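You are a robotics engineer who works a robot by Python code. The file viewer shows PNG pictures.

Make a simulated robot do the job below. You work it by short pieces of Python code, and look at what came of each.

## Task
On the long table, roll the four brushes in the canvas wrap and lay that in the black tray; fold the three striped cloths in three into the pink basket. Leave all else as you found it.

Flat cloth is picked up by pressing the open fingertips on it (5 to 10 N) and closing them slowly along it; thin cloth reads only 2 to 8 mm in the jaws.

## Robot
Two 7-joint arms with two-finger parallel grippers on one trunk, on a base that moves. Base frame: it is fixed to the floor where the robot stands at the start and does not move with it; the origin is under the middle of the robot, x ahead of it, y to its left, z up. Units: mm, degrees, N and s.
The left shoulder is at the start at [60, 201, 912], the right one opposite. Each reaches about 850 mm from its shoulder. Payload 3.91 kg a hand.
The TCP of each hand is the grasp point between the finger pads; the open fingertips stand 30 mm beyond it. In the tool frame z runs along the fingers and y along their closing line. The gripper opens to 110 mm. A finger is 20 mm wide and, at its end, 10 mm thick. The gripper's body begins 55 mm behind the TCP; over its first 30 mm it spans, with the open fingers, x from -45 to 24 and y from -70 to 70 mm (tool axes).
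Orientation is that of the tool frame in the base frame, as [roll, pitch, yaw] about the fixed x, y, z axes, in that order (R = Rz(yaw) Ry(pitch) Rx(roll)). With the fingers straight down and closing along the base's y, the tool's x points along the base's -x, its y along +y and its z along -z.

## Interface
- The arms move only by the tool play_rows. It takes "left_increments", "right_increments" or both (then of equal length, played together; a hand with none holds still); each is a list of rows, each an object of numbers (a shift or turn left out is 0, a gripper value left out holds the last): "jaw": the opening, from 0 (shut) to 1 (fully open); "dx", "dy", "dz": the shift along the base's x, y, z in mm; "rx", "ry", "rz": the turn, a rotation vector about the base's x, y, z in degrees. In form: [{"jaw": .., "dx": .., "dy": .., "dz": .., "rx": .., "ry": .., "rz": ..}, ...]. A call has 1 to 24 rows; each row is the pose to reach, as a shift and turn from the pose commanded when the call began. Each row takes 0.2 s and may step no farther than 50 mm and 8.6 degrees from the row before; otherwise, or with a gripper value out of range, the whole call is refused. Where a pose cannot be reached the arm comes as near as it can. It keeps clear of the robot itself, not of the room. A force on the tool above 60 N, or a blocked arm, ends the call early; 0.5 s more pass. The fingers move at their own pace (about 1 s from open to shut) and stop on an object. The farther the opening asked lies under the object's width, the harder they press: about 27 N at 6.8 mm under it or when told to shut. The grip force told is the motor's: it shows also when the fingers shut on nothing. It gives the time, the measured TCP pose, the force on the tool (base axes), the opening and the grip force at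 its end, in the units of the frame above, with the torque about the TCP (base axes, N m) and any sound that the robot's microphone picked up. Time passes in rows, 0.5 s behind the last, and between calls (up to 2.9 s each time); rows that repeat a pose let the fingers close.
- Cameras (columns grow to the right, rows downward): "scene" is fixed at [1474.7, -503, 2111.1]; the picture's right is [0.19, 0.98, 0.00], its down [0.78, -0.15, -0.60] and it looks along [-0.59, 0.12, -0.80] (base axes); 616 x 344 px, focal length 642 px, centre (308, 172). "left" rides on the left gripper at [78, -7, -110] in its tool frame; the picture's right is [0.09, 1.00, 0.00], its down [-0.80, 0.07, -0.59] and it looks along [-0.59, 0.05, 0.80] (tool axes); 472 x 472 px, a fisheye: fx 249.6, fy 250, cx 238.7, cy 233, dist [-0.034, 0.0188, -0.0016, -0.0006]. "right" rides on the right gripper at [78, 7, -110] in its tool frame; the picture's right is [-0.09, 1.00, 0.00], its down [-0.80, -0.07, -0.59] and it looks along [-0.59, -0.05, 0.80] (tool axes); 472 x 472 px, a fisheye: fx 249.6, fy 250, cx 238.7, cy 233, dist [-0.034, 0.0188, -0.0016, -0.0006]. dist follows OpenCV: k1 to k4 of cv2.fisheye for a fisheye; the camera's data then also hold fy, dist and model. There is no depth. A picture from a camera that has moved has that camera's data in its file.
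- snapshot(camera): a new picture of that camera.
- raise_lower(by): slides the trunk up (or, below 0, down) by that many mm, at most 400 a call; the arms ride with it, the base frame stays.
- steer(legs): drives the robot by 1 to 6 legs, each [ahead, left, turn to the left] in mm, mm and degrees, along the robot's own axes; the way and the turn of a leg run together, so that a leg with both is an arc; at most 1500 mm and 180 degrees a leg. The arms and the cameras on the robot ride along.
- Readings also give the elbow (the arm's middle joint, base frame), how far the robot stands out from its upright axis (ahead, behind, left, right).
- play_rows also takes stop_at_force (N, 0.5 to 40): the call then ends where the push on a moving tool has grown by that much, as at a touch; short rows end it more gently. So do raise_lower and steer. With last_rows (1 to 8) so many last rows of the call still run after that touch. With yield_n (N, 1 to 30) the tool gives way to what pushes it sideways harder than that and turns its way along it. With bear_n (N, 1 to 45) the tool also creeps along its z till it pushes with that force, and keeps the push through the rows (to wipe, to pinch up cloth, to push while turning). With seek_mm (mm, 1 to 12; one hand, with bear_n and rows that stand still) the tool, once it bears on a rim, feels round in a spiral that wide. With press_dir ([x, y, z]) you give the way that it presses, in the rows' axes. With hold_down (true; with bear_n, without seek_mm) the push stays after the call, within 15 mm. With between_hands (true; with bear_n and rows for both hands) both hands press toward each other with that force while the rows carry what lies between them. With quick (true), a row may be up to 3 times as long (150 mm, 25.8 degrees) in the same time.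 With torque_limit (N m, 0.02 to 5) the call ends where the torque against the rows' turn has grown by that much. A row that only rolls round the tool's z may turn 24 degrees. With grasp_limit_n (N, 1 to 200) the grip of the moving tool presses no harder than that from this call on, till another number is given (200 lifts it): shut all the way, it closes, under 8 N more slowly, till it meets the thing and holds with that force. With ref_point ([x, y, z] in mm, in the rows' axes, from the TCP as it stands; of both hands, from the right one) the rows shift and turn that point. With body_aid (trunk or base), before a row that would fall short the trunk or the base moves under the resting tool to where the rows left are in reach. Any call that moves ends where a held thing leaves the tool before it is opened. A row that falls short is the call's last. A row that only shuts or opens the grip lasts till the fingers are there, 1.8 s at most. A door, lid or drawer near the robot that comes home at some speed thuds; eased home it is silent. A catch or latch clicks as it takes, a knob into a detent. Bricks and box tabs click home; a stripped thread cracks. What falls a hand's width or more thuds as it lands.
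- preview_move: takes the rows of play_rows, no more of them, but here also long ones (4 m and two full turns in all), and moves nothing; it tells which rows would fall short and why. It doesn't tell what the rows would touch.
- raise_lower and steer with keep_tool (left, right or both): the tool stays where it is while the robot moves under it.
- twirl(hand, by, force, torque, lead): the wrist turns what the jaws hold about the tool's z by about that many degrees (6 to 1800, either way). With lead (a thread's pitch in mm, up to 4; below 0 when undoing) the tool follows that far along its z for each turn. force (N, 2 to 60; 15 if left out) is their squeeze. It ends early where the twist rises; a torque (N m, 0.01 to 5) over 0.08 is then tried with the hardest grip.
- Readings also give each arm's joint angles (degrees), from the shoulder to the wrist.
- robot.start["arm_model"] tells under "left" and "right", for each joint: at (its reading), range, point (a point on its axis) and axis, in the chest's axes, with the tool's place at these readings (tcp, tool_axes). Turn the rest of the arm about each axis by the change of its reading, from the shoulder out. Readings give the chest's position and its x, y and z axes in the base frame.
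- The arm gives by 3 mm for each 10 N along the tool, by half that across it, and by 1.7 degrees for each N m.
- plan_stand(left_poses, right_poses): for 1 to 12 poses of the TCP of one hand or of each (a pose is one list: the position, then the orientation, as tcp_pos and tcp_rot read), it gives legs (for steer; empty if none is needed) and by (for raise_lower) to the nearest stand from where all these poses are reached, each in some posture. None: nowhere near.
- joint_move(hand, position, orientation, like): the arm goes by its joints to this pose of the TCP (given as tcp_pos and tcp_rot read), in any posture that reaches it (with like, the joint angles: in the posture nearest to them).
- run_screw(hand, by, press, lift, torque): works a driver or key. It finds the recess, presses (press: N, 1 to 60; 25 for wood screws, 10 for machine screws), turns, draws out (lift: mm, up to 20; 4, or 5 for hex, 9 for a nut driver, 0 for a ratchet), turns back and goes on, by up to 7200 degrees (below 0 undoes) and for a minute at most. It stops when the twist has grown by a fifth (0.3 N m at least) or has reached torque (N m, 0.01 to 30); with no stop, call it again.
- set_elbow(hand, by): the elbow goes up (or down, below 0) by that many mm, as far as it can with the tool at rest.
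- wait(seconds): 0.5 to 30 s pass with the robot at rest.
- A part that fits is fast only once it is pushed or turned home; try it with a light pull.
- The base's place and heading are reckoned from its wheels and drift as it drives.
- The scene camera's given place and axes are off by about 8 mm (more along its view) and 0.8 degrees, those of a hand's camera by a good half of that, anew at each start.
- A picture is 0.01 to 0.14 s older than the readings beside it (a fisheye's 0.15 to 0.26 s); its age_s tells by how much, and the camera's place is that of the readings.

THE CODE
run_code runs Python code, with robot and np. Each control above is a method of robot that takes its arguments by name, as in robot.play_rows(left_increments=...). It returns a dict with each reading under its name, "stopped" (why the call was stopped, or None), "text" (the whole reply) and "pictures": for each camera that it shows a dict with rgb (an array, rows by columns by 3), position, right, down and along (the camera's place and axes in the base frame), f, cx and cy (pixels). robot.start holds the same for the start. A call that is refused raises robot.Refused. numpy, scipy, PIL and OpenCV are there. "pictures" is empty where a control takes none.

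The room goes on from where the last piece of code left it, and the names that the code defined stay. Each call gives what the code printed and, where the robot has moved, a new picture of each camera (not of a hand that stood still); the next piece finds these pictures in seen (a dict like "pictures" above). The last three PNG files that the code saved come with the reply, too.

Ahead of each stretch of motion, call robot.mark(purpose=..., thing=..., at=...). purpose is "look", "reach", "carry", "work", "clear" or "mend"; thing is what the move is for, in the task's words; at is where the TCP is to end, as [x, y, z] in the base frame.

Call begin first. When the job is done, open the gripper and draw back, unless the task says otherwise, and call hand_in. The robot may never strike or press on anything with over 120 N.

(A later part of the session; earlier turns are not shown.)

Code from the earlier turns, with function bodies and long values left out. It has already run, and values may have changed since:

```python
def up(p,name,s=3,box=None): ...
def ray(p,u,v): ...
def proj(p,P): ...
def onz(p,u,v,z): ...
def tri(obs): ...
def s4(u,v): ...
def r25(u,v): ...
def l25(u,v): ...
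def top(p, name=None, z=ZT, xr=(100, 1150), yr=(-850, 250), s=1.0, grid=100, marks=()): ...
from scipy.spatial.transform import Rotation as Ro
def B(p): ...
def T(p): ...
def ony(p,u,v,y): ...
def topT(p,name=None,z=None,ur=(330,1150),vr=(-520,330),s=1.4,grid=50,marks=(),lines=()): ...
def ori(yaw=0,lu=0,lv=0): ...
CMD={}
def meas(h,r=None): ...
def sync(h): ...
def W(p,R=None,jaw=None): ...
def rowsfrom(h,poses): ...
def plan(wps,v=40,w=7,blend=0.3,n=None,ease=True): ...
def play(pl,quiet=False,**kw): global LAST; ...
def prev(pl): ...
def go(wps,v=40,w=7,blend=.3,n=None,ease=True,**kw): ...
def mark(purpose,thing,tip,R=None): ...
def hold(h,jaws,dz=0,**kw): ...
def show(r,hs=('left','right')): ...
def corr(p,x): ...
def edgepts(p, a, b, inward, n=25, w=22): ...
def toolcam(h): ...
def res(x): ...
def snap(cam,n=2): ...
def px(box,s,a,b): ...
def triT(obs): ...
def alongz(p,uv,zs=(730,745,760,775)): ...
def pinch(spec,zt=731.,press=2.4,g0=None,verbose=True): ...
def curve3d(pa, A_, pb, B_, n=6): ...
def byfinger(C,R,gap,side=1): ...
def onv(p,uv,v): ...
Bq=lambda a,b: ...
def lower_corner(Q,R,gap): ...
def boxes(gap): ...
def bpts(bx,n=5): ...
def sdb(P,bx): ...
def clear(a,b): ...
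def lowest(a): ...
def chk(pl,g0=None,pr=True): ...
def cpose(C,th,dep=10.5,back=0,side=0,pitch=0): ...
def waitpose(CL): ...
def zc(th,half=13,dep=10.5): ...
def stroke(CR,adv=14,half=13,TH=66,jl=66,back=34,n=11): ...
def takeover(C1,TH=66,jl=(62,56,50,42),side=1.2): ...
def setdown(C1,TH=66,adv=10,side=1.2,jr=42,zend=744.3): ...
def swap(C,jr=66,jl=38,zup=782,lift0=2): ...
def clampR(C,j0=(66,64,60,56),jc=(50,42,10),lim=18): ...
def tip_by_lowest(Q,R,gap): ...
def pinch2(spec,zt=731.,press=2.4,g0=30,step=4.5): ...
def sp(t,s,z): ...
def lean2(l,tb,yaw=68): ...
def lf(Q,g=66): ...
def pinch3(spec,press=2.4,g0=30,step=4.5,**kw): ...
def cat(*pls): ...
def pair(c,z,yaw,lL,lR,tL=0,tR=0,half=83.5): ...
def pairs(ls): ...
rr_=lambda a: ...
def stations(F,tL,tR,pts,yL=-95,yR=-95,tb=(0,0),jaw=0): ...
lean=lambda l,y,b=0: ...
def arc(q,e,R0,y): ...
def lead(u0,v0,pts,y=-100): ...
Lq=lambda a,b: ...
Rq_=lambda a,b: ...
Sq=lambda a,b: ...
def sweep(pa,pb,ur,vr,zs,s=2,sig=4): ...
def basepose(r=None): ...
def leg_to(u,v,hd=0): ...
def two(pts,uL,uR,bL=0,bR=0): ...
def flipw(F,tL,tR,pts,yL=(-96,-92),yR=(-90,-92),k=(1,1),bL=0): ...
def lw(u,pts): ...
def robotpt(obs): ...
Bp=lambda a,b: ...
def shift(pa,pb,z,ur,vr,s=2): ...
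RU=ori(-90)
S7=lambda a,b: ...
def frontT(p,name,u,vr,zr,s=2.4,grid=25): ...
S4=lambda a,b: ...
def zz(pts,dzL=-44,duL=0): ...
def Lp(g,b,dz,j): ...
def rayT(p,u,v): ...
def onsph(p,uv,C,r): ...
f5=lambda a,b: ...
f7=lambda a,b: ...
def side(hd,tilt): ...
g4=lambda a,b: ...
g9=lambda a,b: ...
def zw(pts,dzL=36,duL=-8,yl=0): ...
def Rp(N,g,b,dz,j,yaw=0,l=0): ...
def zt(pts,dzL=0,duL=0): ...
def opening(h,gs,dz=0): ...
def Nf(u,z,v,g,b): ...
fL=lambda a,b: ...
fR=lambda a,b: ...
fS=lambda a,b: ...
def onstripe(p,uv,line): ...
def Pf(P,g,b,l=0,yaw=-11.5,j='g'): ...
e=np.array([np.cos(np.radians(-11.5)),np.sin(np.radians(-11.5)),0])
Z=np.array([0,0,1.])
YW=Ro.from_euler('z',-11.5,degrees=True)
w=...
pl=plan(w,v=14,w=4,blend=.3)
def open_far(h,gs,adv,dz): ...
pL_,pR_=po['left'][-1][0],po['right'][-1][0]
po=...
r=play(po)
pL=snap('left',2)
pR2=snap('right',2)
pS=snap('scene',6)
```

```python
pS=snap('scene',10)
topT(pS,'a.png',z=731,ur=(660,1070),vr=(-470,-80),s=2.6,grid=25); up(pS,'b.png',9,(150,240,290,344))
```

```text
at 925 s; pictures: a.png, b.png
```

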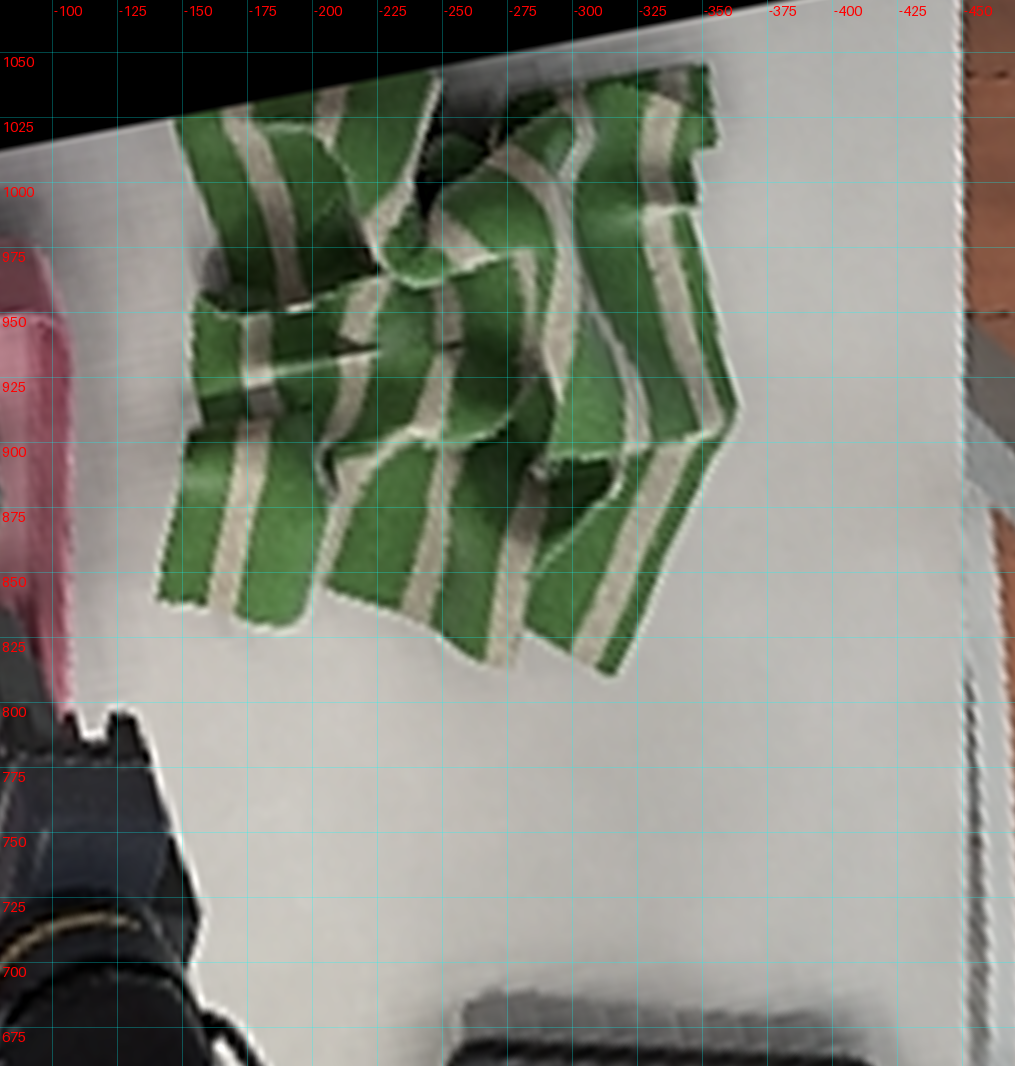

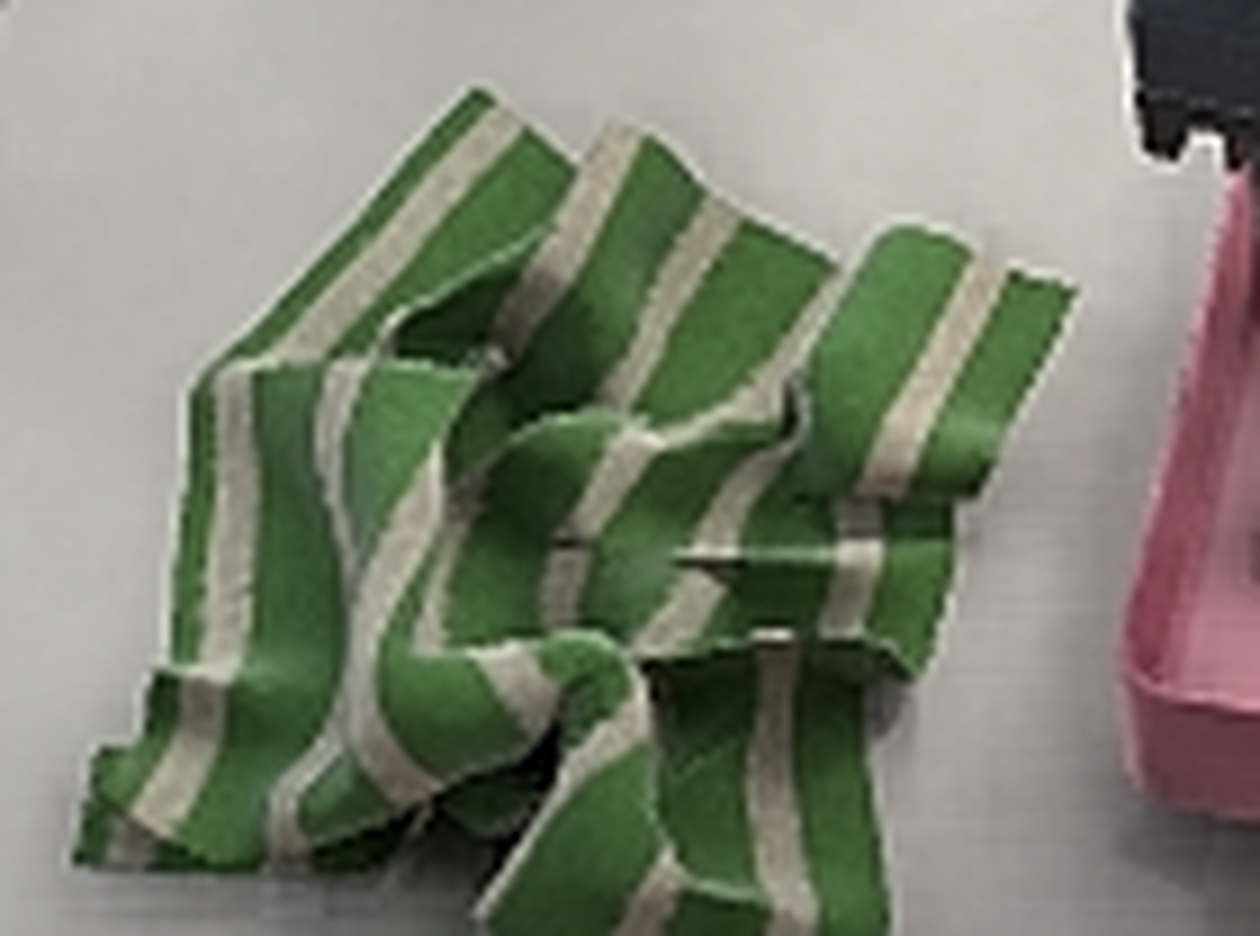

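```python
def Nl(P,g,b,yaw=0,l=0):
    "P: middle of the near finger's outer bottom edge"
    R_=Ro.from_euler('z',yaw,degrees=True)*lean(l,-90,b); y=R_.apply([0,1,0]); y=y*np.sign(y[0])
    return W(np.array(P,float)+(10+g/2)*y,R_,g)
w={'left':[Nl((868,60,852),20,16,-12,2),Nl((842,-110,835),20,16,-12,5),Nl((843,-151,766),20,16,-12,5)],
   'right':[Nl((835,-150,848),26,13,-16,-8),Nl((820,-290,822),26,13,-22,-6),Nl((820,-311,766),26,13,-24,-6)]}
pl=plan(w,v=34,w=6,blend=.5)
o=chk(pl); print(len(pl['left'])); r=prev(pl)
a=Nl((845.3,-152.7,730),20,16,-12,5); b=Nl((821.9,-309.1,730),26,13,-24,-6); print(clear(a,b))
```

```text
clear [109, 102, 96, 89, 83, 76, 70, 64, 57, 50, 43, 38, 35] 
 lowL [838, 842, 847, 849, 849, 846, 842, 839, 834, 819, 794, 775, 765] 
 lowR [833, 838, 842, 844, 842, 838, 833, 828, 822, 809, 788, 773, 765]
13
preview 13 rows: every row is in reach
31.853001980987344
at 925 s; pictures: scene
```

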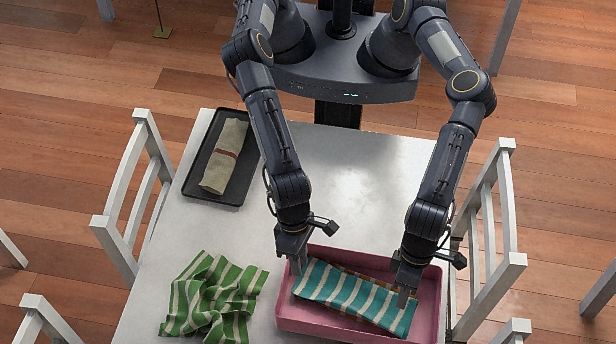

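```python
w={'left':[Nl((868,60,852),20,16,-12,2),Nl((842,-118,838),20,16,-12,2),Nl((844,-152,762),20,16,-12,2)],
   'right':[Nl((835,-150,848),26,13,-16,-8),Nl((820,-294,822),26,13,-22,-4),Nl((821,-310,762),26,13,-24,-3)]}
pl=plan(w,v=34,w=6,blend=.5)
o=chk(pl,pr=False); print(o.min(0)); r=prev(pl)
if 'every row' in r['text'] and o[:,0].min()>10:
    mark('reach','green striped cloth',Nl((821.9,-309.1,731),26,13,-24,-3)[0],w['right'][-1][1])
    r=play(pl)
    pL=snap('left',3);pR2=snap('right',3)
    topT(pL,'a.png',z=731,ur=(810,970),vr=(-240,-110),s=6,grid=10); topT(pR2,'b.png',z=731,ur=(780,940),vr=(-370,-220),s=6,grid=10); up(pR2,'c.png',3,(80,0,400,280))
```

```text
[ 20.16317852 761.63696077 761.467559  ]
preview 13 rows: every row is in reach
L tip [ 863.2 -156.   767.7] lean [-15.4   5.3] F [0.7 0.3 0.8] gap 20.2 g 0.0 j [-10, 94, 39, 33, -70, 59, -60]
R tip [ 841.6 -319.5  766.9] lean [-13.1   2.5] F [ 0.1 -0.3 -0.5] gap 26.2 g 0.0 j [7, 67, 3, 62, -38, 40, 132]
  | stops so far: 1
at 929 s; pictures: scene, right, left, a.png, b.png, c.png
```

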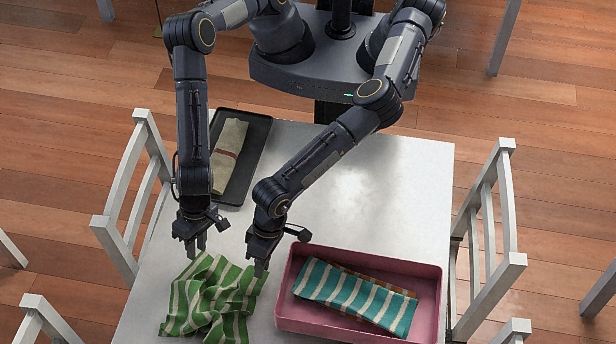

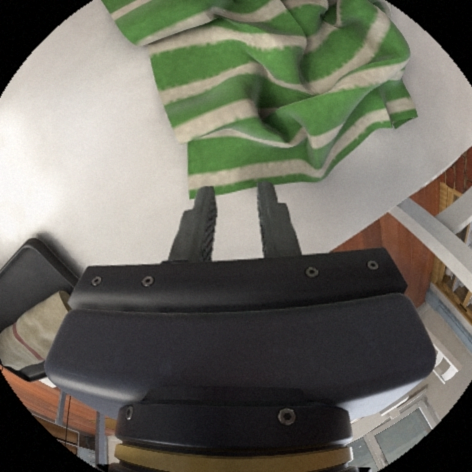

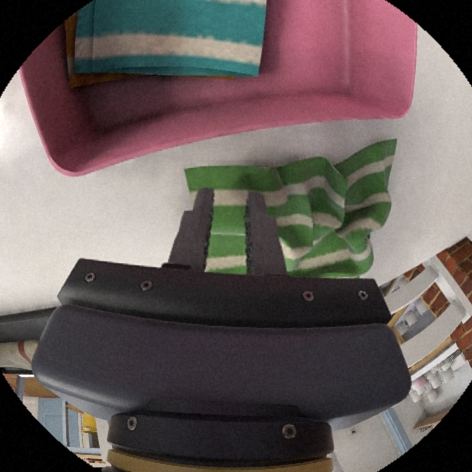

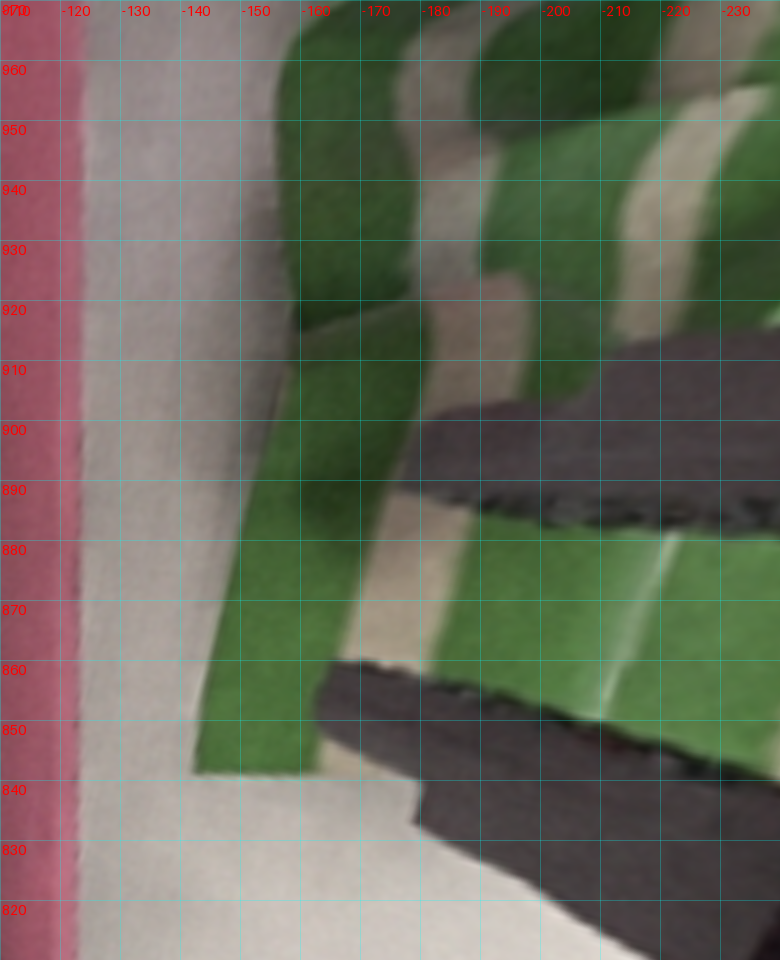

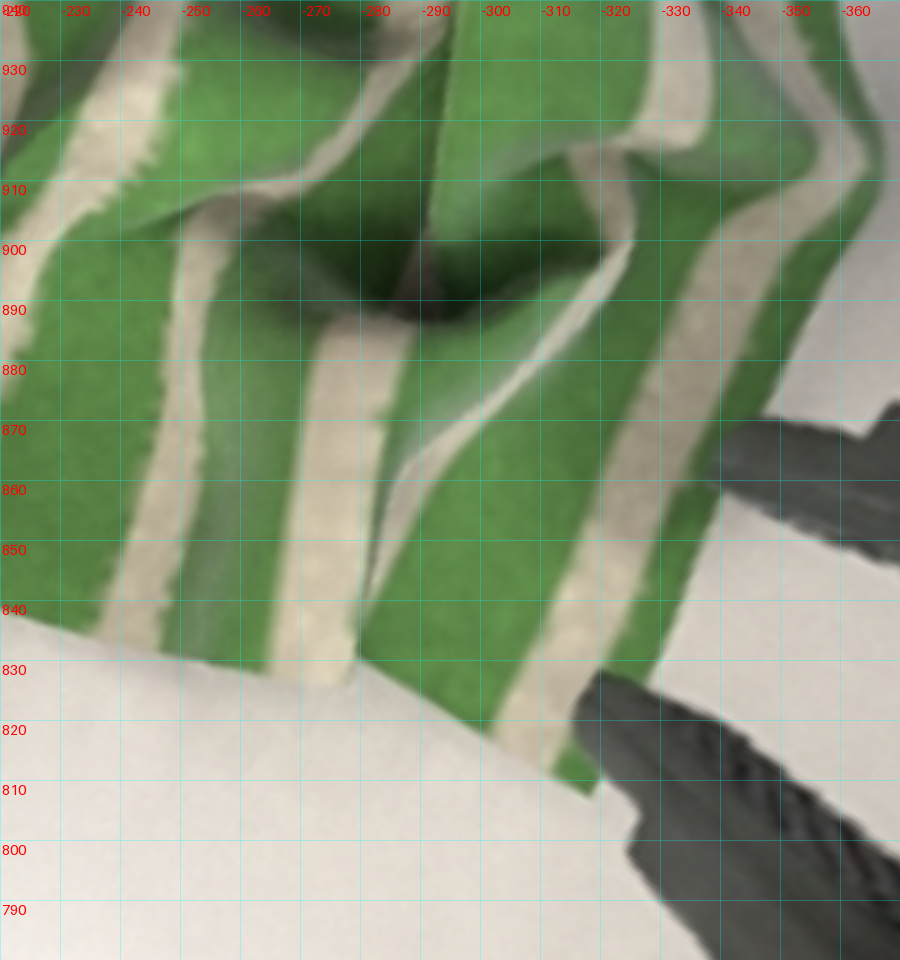

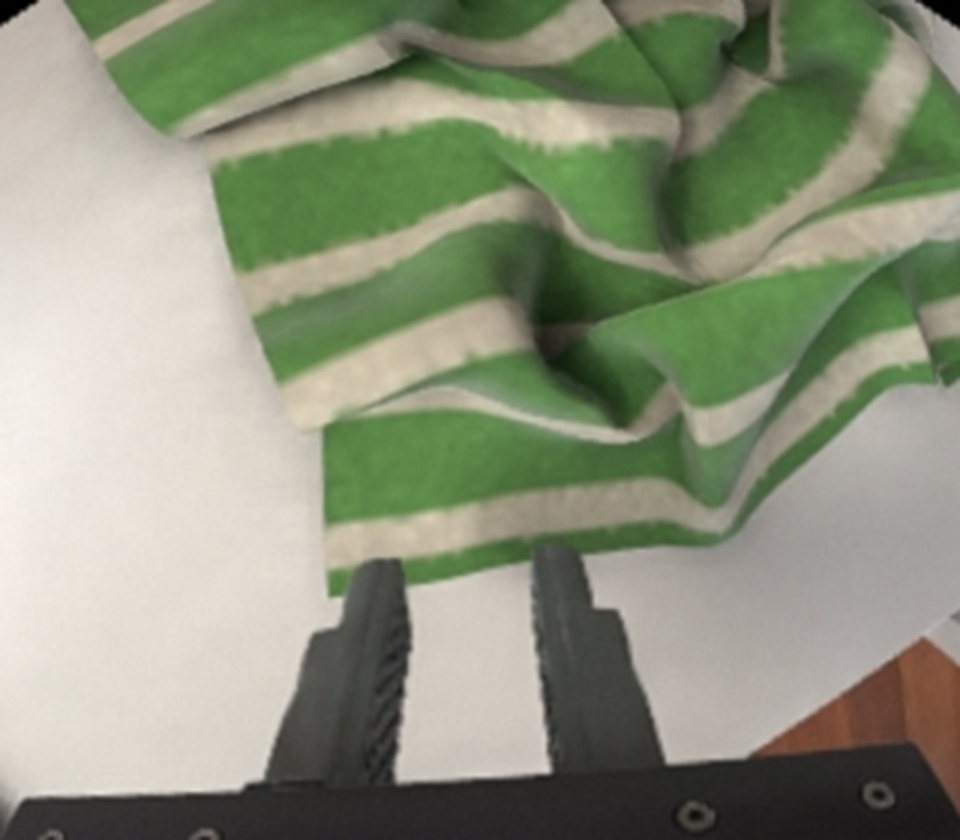

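```python
zp=729.2
pd={'left':[Nl((846,-153.5,750),20,16,-12,2),Nl((849,-155,738),20,16,-12,1.5),Nl((849,-155,732.5),20,16,-12,1),Nl((849,-155,zp),20,16,-12,1)],
    'right':[Nl((821,-311.5,750),26,13,-24,-2.5),Nl((821,-313,738),26,13,-24,-2),Nl((821,-313,732.5),26,13,-24,-1.5),Nl((821,-313,zp),26,13,-24,-1.5)]}
sv={h:CMD[h] for h in CMD}
for h in pd: CMD[h]=(pd[h][-1][0],pd[h][-1][1])
pg=plan({'left':[Nl((775,-147,zp),20,15,-6,0.5),Nl((702,-141,zp),20,14,0,0)],'right':[Nl((765,-352,zp),26,13,-12,-1),Nl((702,-390,zp),26,13,0,0)]},v=14,w=4,blend=.3)
CMD.update(sv)
full=cat(pd,pg); o=chk(full,pr=False); print(o.min(0),len(full['left'])); r=prev(full)
if 'every row' in r['text'] and o[:,0].min()>8:
    mark('work','green striped cloth',pg['right'][-1][0],pg['right'][-1][1])
    r=play(full)
    pL=snap('left',2);pR2=snap('right',2);pS=snap('scene',6)
    topT(pS,'a.png',z=731,ur=(660,1070),vr=(-470,-80),s=2.4,grid=25); topT(pL,'b.png',z=731,ur=(670,900),vr=(-230,-100),s=4.2,grid=10); topT(pR2,'c.png',z=731,ur=(670,900),vr=(-440,-290),s=4.2,grid=10)
```

```text
[ 15.85156076 729.0322367  728.94493965] 17
preview 17 rows: every row is in reach
L tip [ 721.9 -141.   736.2] lean [-14.2   0.2] F [2.  0.4 4.9] gap 19.8 g 0.1 j [-9, 81, 27, 76, -81, 49, -12]
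R tip [ 726.  -389.4  736.8] lean [-13.3   0.1] F [1.4 0.9 4.3] gap 25.9 g 0.1 j [19, 56, 2, 90, -50, 21, 114]
  | stops so far: 1
at 933 s; pictures: scene, right, left, a.png, b.png, c.png
```

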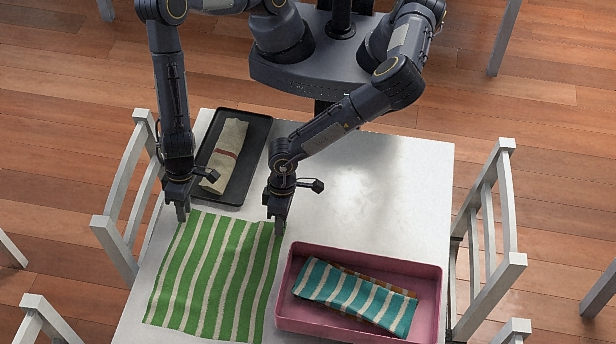

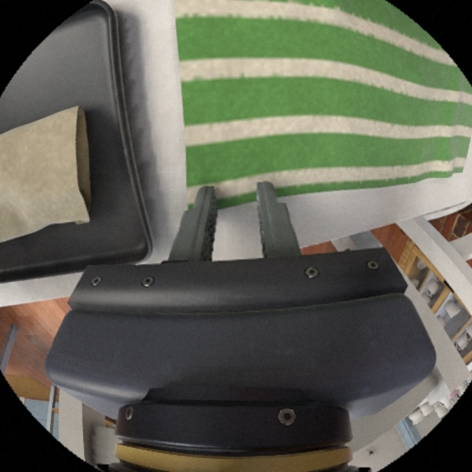

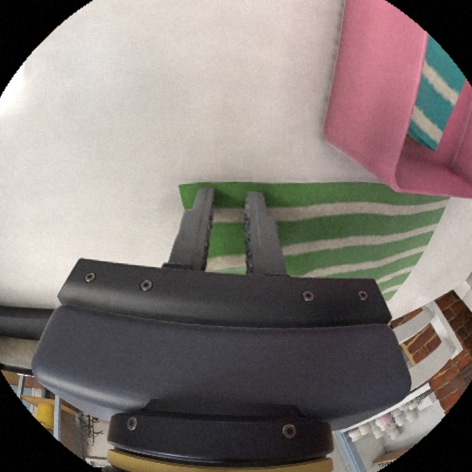

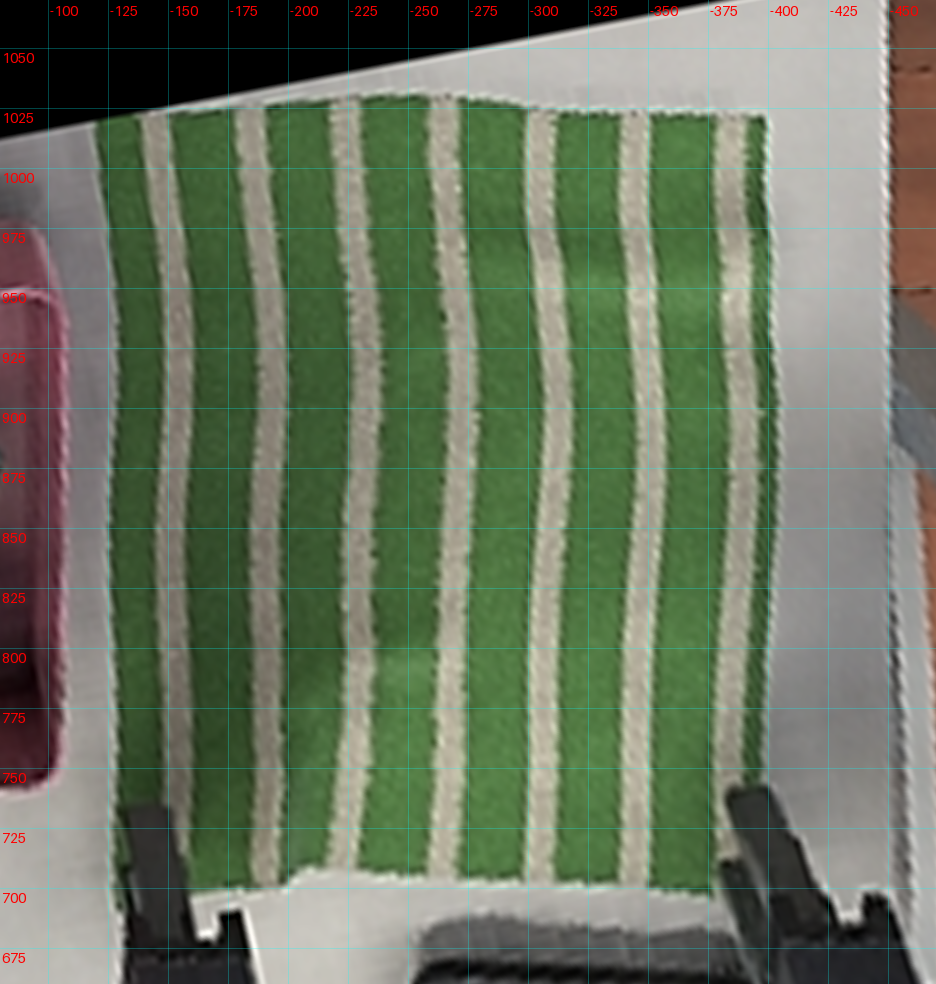

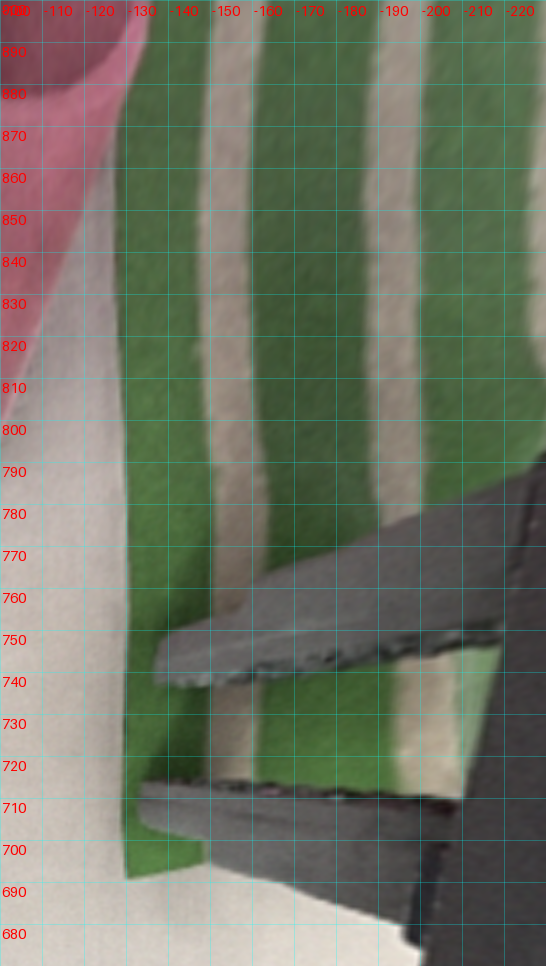

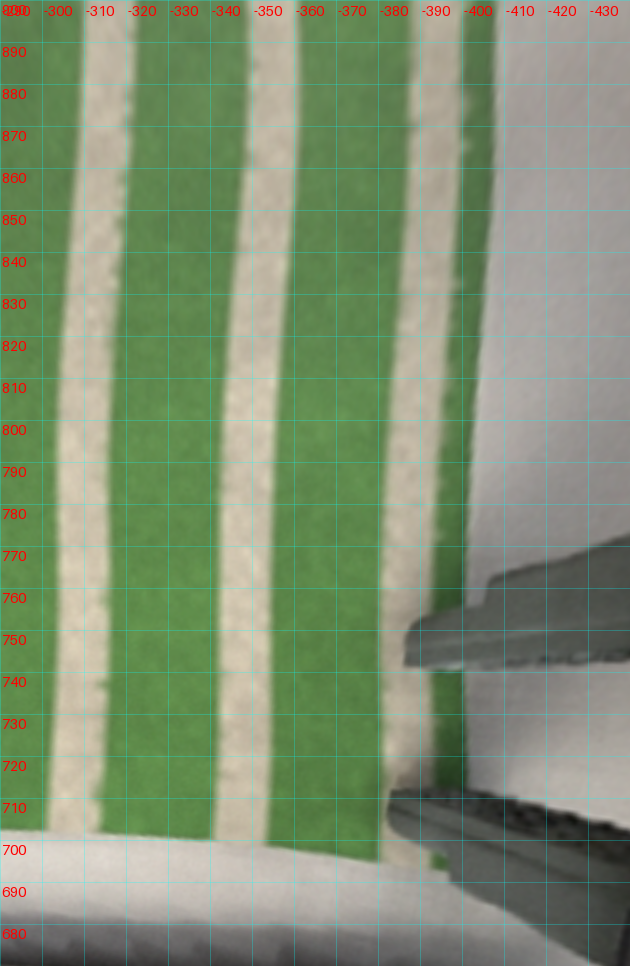

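```python
pp=pinch3({'left':(799,-136.5,731.,RU,0),'right':(800,-395,731.,RU,0)},g0=66,press=2.2,step=6)
for h in pp: pp[h].append((pp[h][-1][0],RU,0))
pa=plan({'left':[W(CMD['left'][0]+[3,0,14],lean(0,-90,13),24),W([780,-137,754],lean(0,-90,3),66),W([799,-136.5,740],RU,66)],
         'right':[W(CMD['right'][0]+[3,0,14],lean(0,-90,12),30),W([782,-394,754],lean(0,-90,3),66),W([800,-395,740],RU,66)]},v=18,w=5,blend=.25)
full=cat(pa,pp); o=chk(full,pr=False); print(o[:,1].round().tolist(),len(full['left'])); r=prev(full)
if 'every row' in r['text']:
    mark('reach','green striped cloth',(800,-395,731),RU)
    r=play(full,grasp_limit_n=200)
    pL=snap('left',1);pR2=snap('right',1);pS=snap('scene',3)
    up(pL,'a.png',4,(110,100,360,280)); up(pR2,'b.png',3,(80,0,400,280)); up(pS,'c.png',6,(130,190,300,344))
```

```text
[738.0, 744.0, 747.0, 750.0, 748.0, 743.0, 740.0, 733.0, 730.0, 729.0, 729.0, 729.0, 729.0, 729.0, 729.0, 729.0, 729.0, 729.0, 729.0, 729.0, 729.0, 729.0] 22
preview 22 rows: every row is in reach
L tip [ 799.3 -136.7  731.3] lean [-0.2  0. ] F [1.  0.3 3.9] gap 2.9 g 4.8 j [-11, 96, 37, 30, -62, 71, -52]
R tip [ 802.1 -395.   731.5] lean [-0.3 -0.1] F [ 1.4 -0.8  5.9] gap 3.2 g 3.5 j [20, 72, 12, 52, -38, 56, 95]
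  | stops so far: 1
at 945 s; pictures: scene, right, left, a.png, b.png, c.png
```

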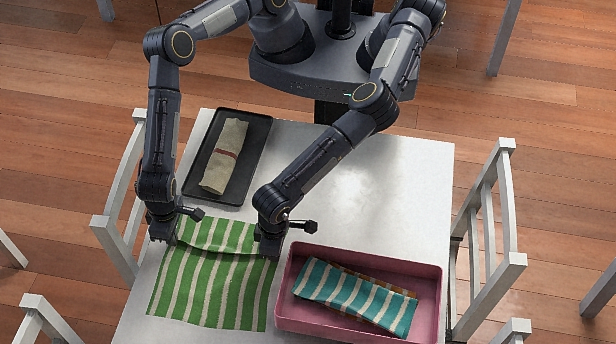

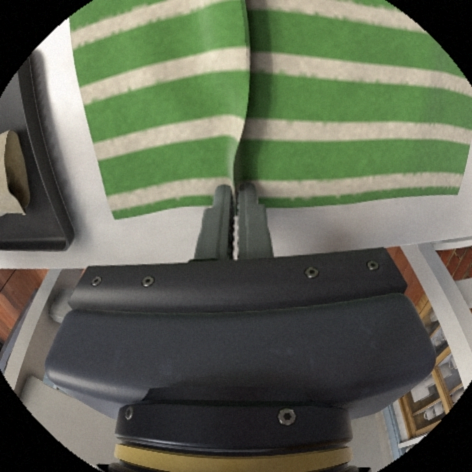

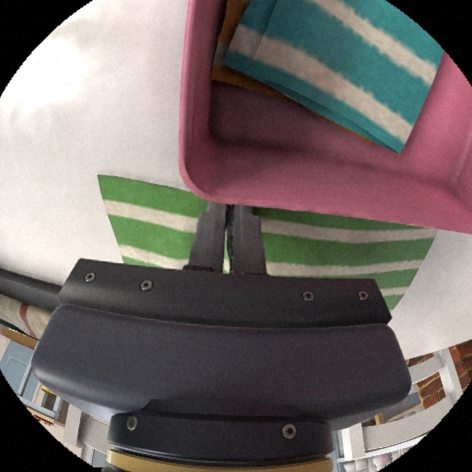

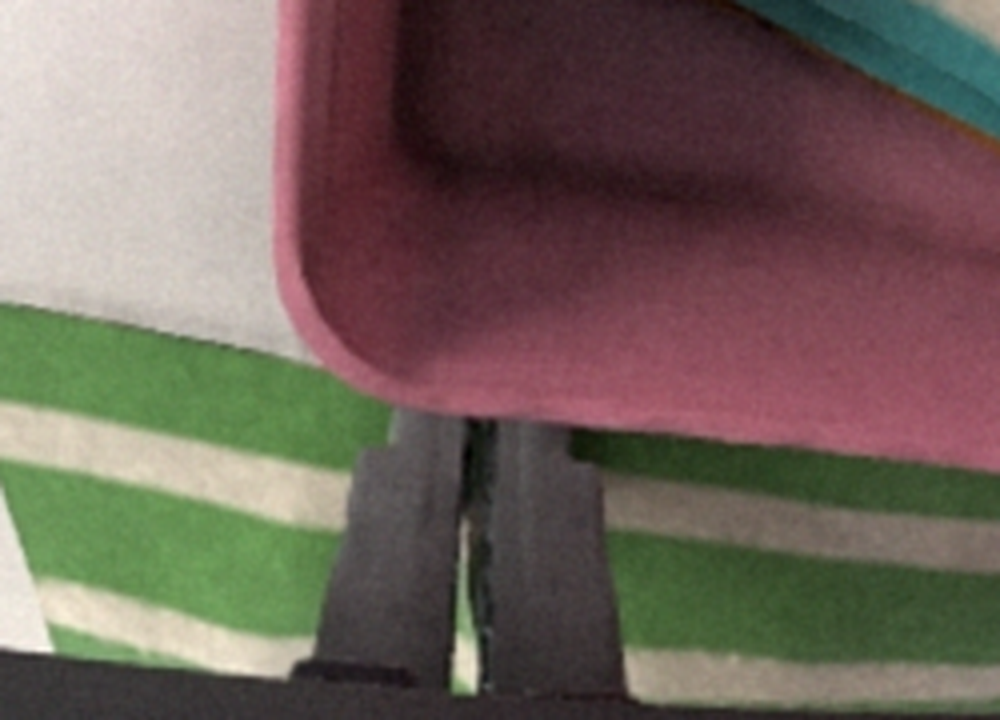

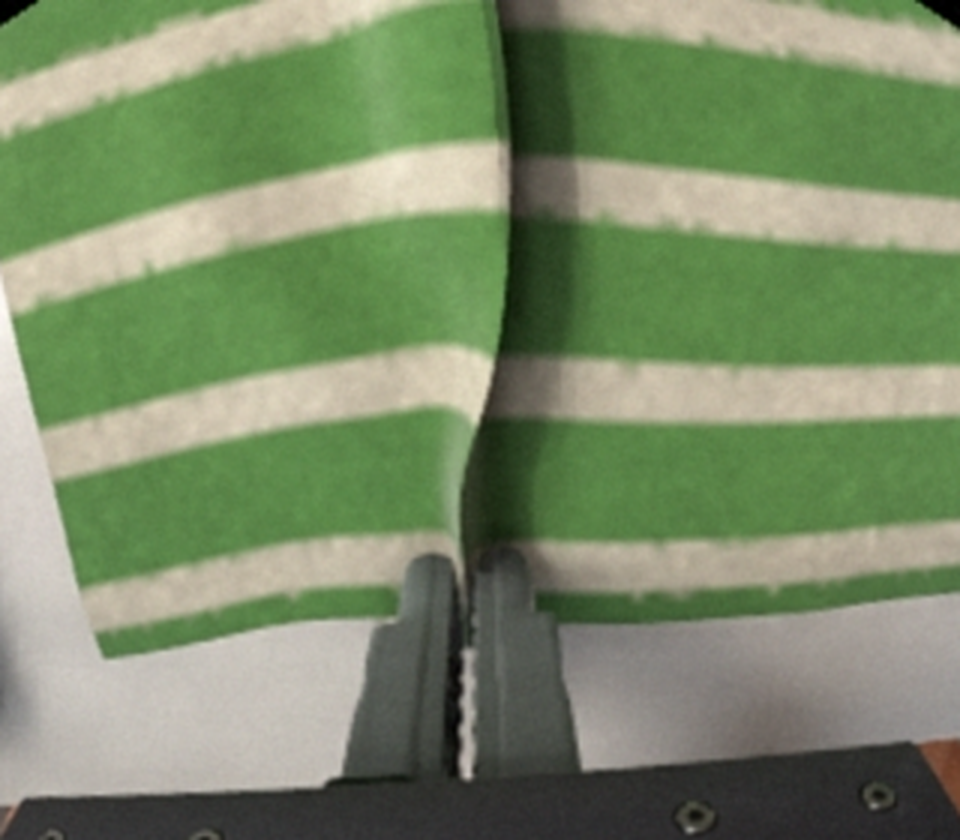

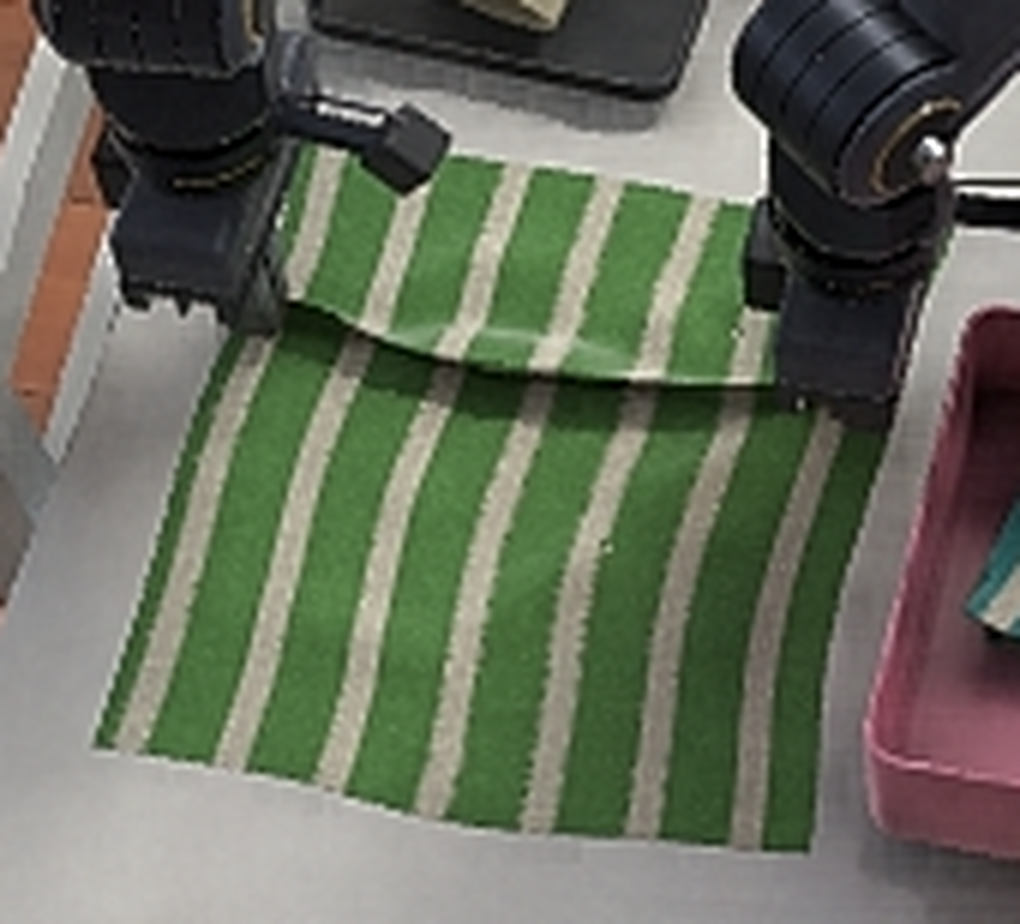

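```python
fS=lambda a,b:(130+a/6-.42,190+b/6-.42)
nL=T(onz(pL,97.5,174.5,731)); nR=T(onz(pR2,80+104/3-.33,658/3-.33,731)); fLc=T(onz(pS,*fS(810,852),731)); fRc=T(onz(pS,*fS(94,747),731))
print(nL.round(),nR.round(),fLc.round(),fRc.round())
print('short',799.3-nL[0],802.1-nR[0],'long',fLc[0]-799.3,fRc[0]-802.1)
print('near mid',T(onz(pS,*fS(560,170),731)).round(),'far mid',T(onz(pS,*fS(430,818),731)).round())
YW=Ro.from_euler('z',-12,degrees=True)
pl=plan({'left':[W([796,-138,790],lean(0,-90,4)),W([792,-138,900],lean(0,-90,9)),W([795,-120,985],lean(0,-90,14)),W([850,30,1012],Ro.from_euler('z',-6,degrees=True)*lean(0,-90,20)),W([932,190,1012],YW*lean(0,-90,30)),W([938,191,978],YW*lean(0,-90,30))],
         'right':[W([796,-394,790],lean(0,-90,4)),W([792,-393,900],lean(0,-90,9)),W([795,-375,985],lean(0,-90,14)),W([824,-224,1012],Ro.from_euler('z',-6,degrees=True)*lean(0,-90,18)),W([879,-59,1012],YW*lean(-5,-90,24)),W([885,-58,978],YW*lean(-5,-90,24))]},v=28,w=6,blend=.5)
print([round(np.linalg.norm(a[0]-b[0])) for a,b in zip(pl['left'],pl['right'])]); o=chk(pl,pr=False); print(o.min(0),len(pl['left'])); r=prev(pl)
```

```text
[ 708. -121.  731.] [ 708. -405.  731.] [ 991. -117.  731.] [1001. -396.  731.]
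short 91.27254276447854 93.89602729706462 long 191.2432595906289 198.6358051613513
near mid [ 711. -290.  731.] far mid [1004. -262.  731.]
[258, 257, 256, 256, 255, 255, 255, 255, 255, 255, 255, 255, 255, 255, 255, 255, 255, 255, 255, 255, 254, 255, 255, 255, 255]
[109.86025073 743.15177011 743.14925301] 25
preview 25 rows: every row is in reach
at 945 s; pictures: scene
```

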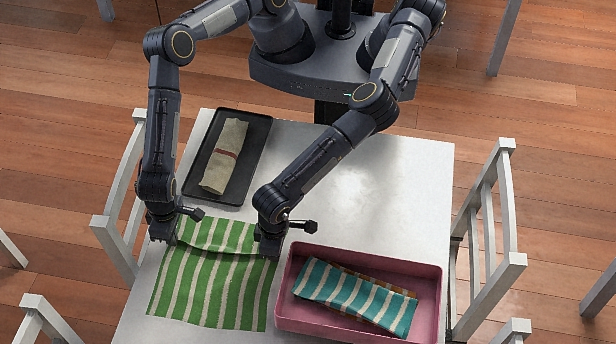

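```python
Y6=Ro.from_euler('z',-6,degrees=True)
pl=plan({'left':[W([797,-138,785],lean(0,-90,4)),W([794,-138,900],lean(0,-90,9)),W([798,-122,1003],lean(0,-90,14)),W([852,30,1018],Y6*lean(0,-90,20)),W([930,188,1014],YW*lean(0,-90,30)),W([937,190,980],YW*lean(0,-90,30))],
         'right':[W([798,-394,785],lean(0,-90,4)),W([794,-393,900],lean(0,-90,9)),W([798,-377,1003],lean(0,-90,14)),W([826,-224,1018],Y6*lean(0,-90,18)),W([880,-62,1014],YW*lean(-5,-90,24)),W([887,-60,980],YW*lean(-5,-90,24))]},v=30,w=6,blend=.5)
print(len(pl['left'])); r=prev(pl)
if 'every row' in r['text']:
    mark('carry','green striped cloth',(887,-60,980),YW*lean(-5,-90,24))
    r=play(pl)
    pL=snap('left',1);pR2=snap('right',1);pS=snap('scene',2)
    up(pL,'a.png',2); up(pR2,'b.png',2); up(pS,'c.png',4,(230,140,500,344))
```

```text
24
preview 24 rows: every row is in reach
L tip [936.8 190.3 980. ] lean [-29.6   6.7] F [1.2 0.  0.8] gap 2.9 g 5.0 j [21, 62, 48, 45, -62, 58, -90]
R tip [887.3 -59.6 980. ] lean [-24.6  -0.1] F [-0.   0.1 -0.7] gap 3.2 g 3.6 j [-20, 67, 12, 44, -45, 61, 139]
  | stops so far: 1
at 953 s; pictures: scene, right, left, a.png, b.png, c.png
```

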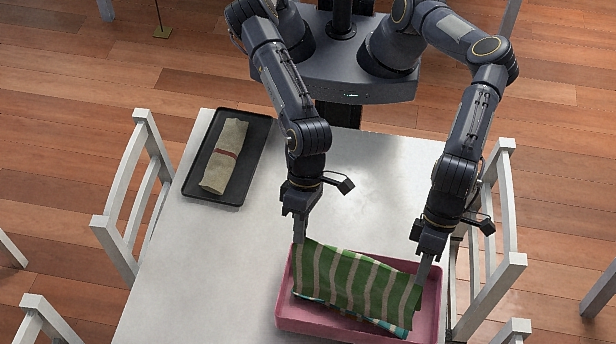

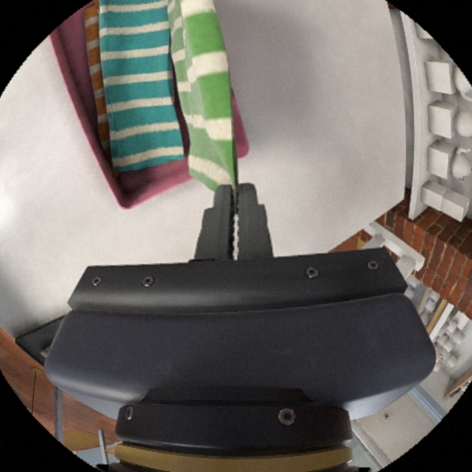

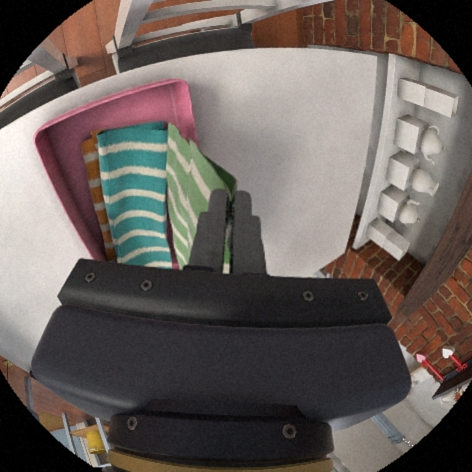

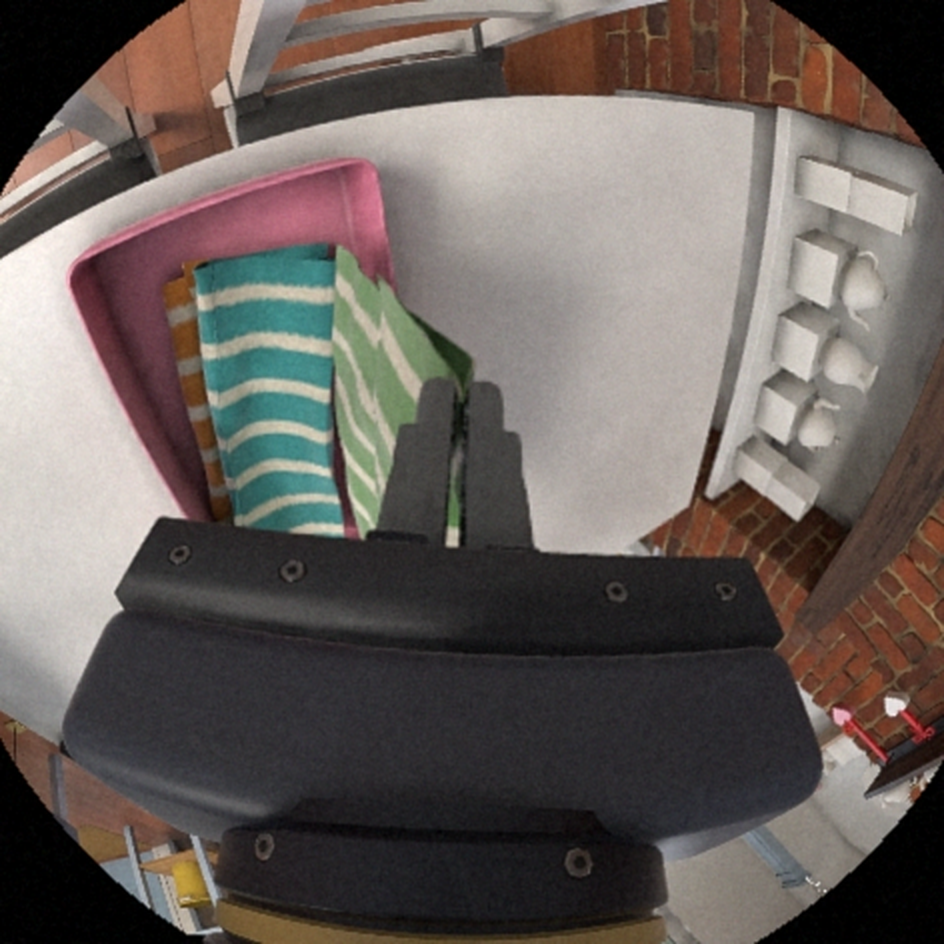

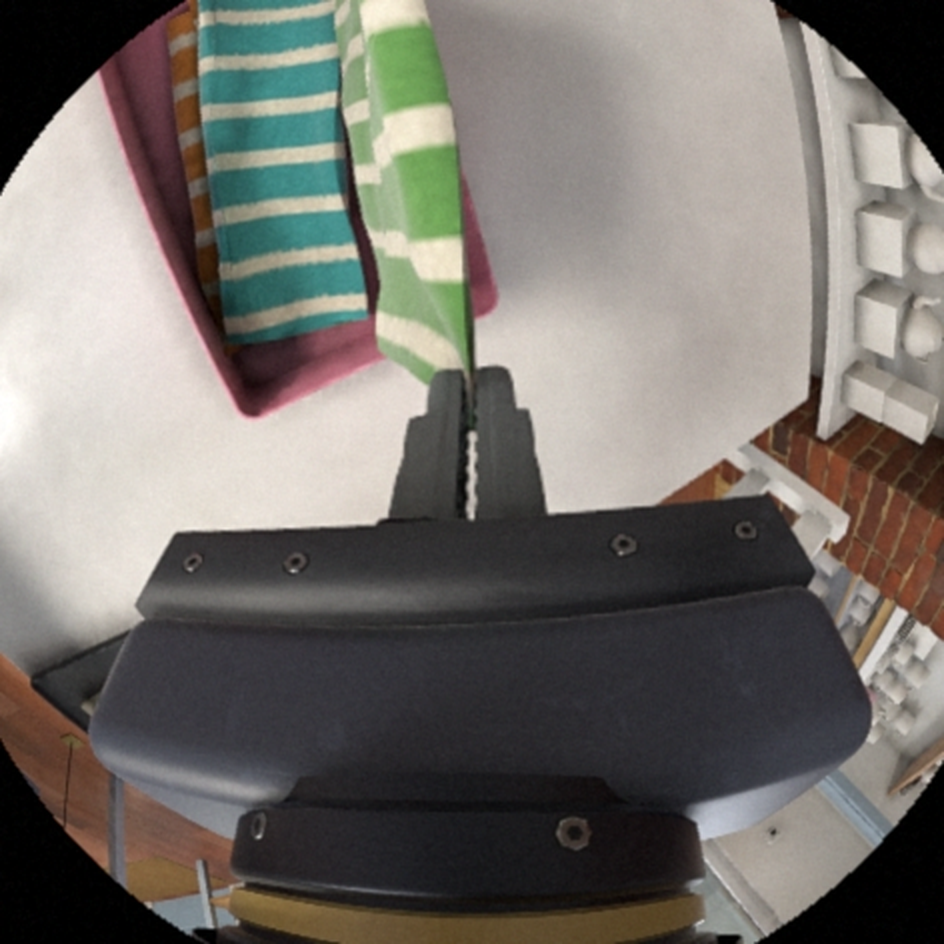

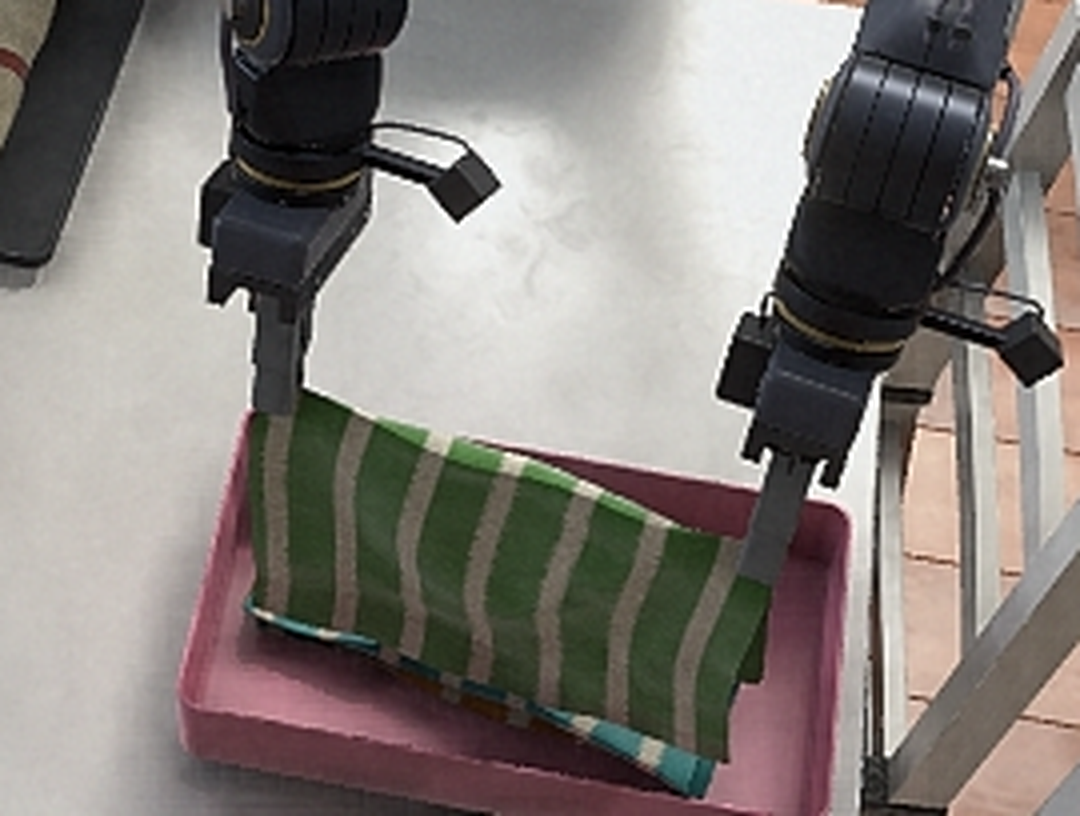

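```python
pL=snap('left',2);pR2=snap('right',2);pS=snap('scene',4)
up(pL,'a.png',6,(70,105,240,275)); up(pR2,'b.png',5,(80,0,260,200)); up(pS,'c.png',7,(280,260,440,344))
```

```text
at 953 s; pictures: a.png, b.png, c.png
```

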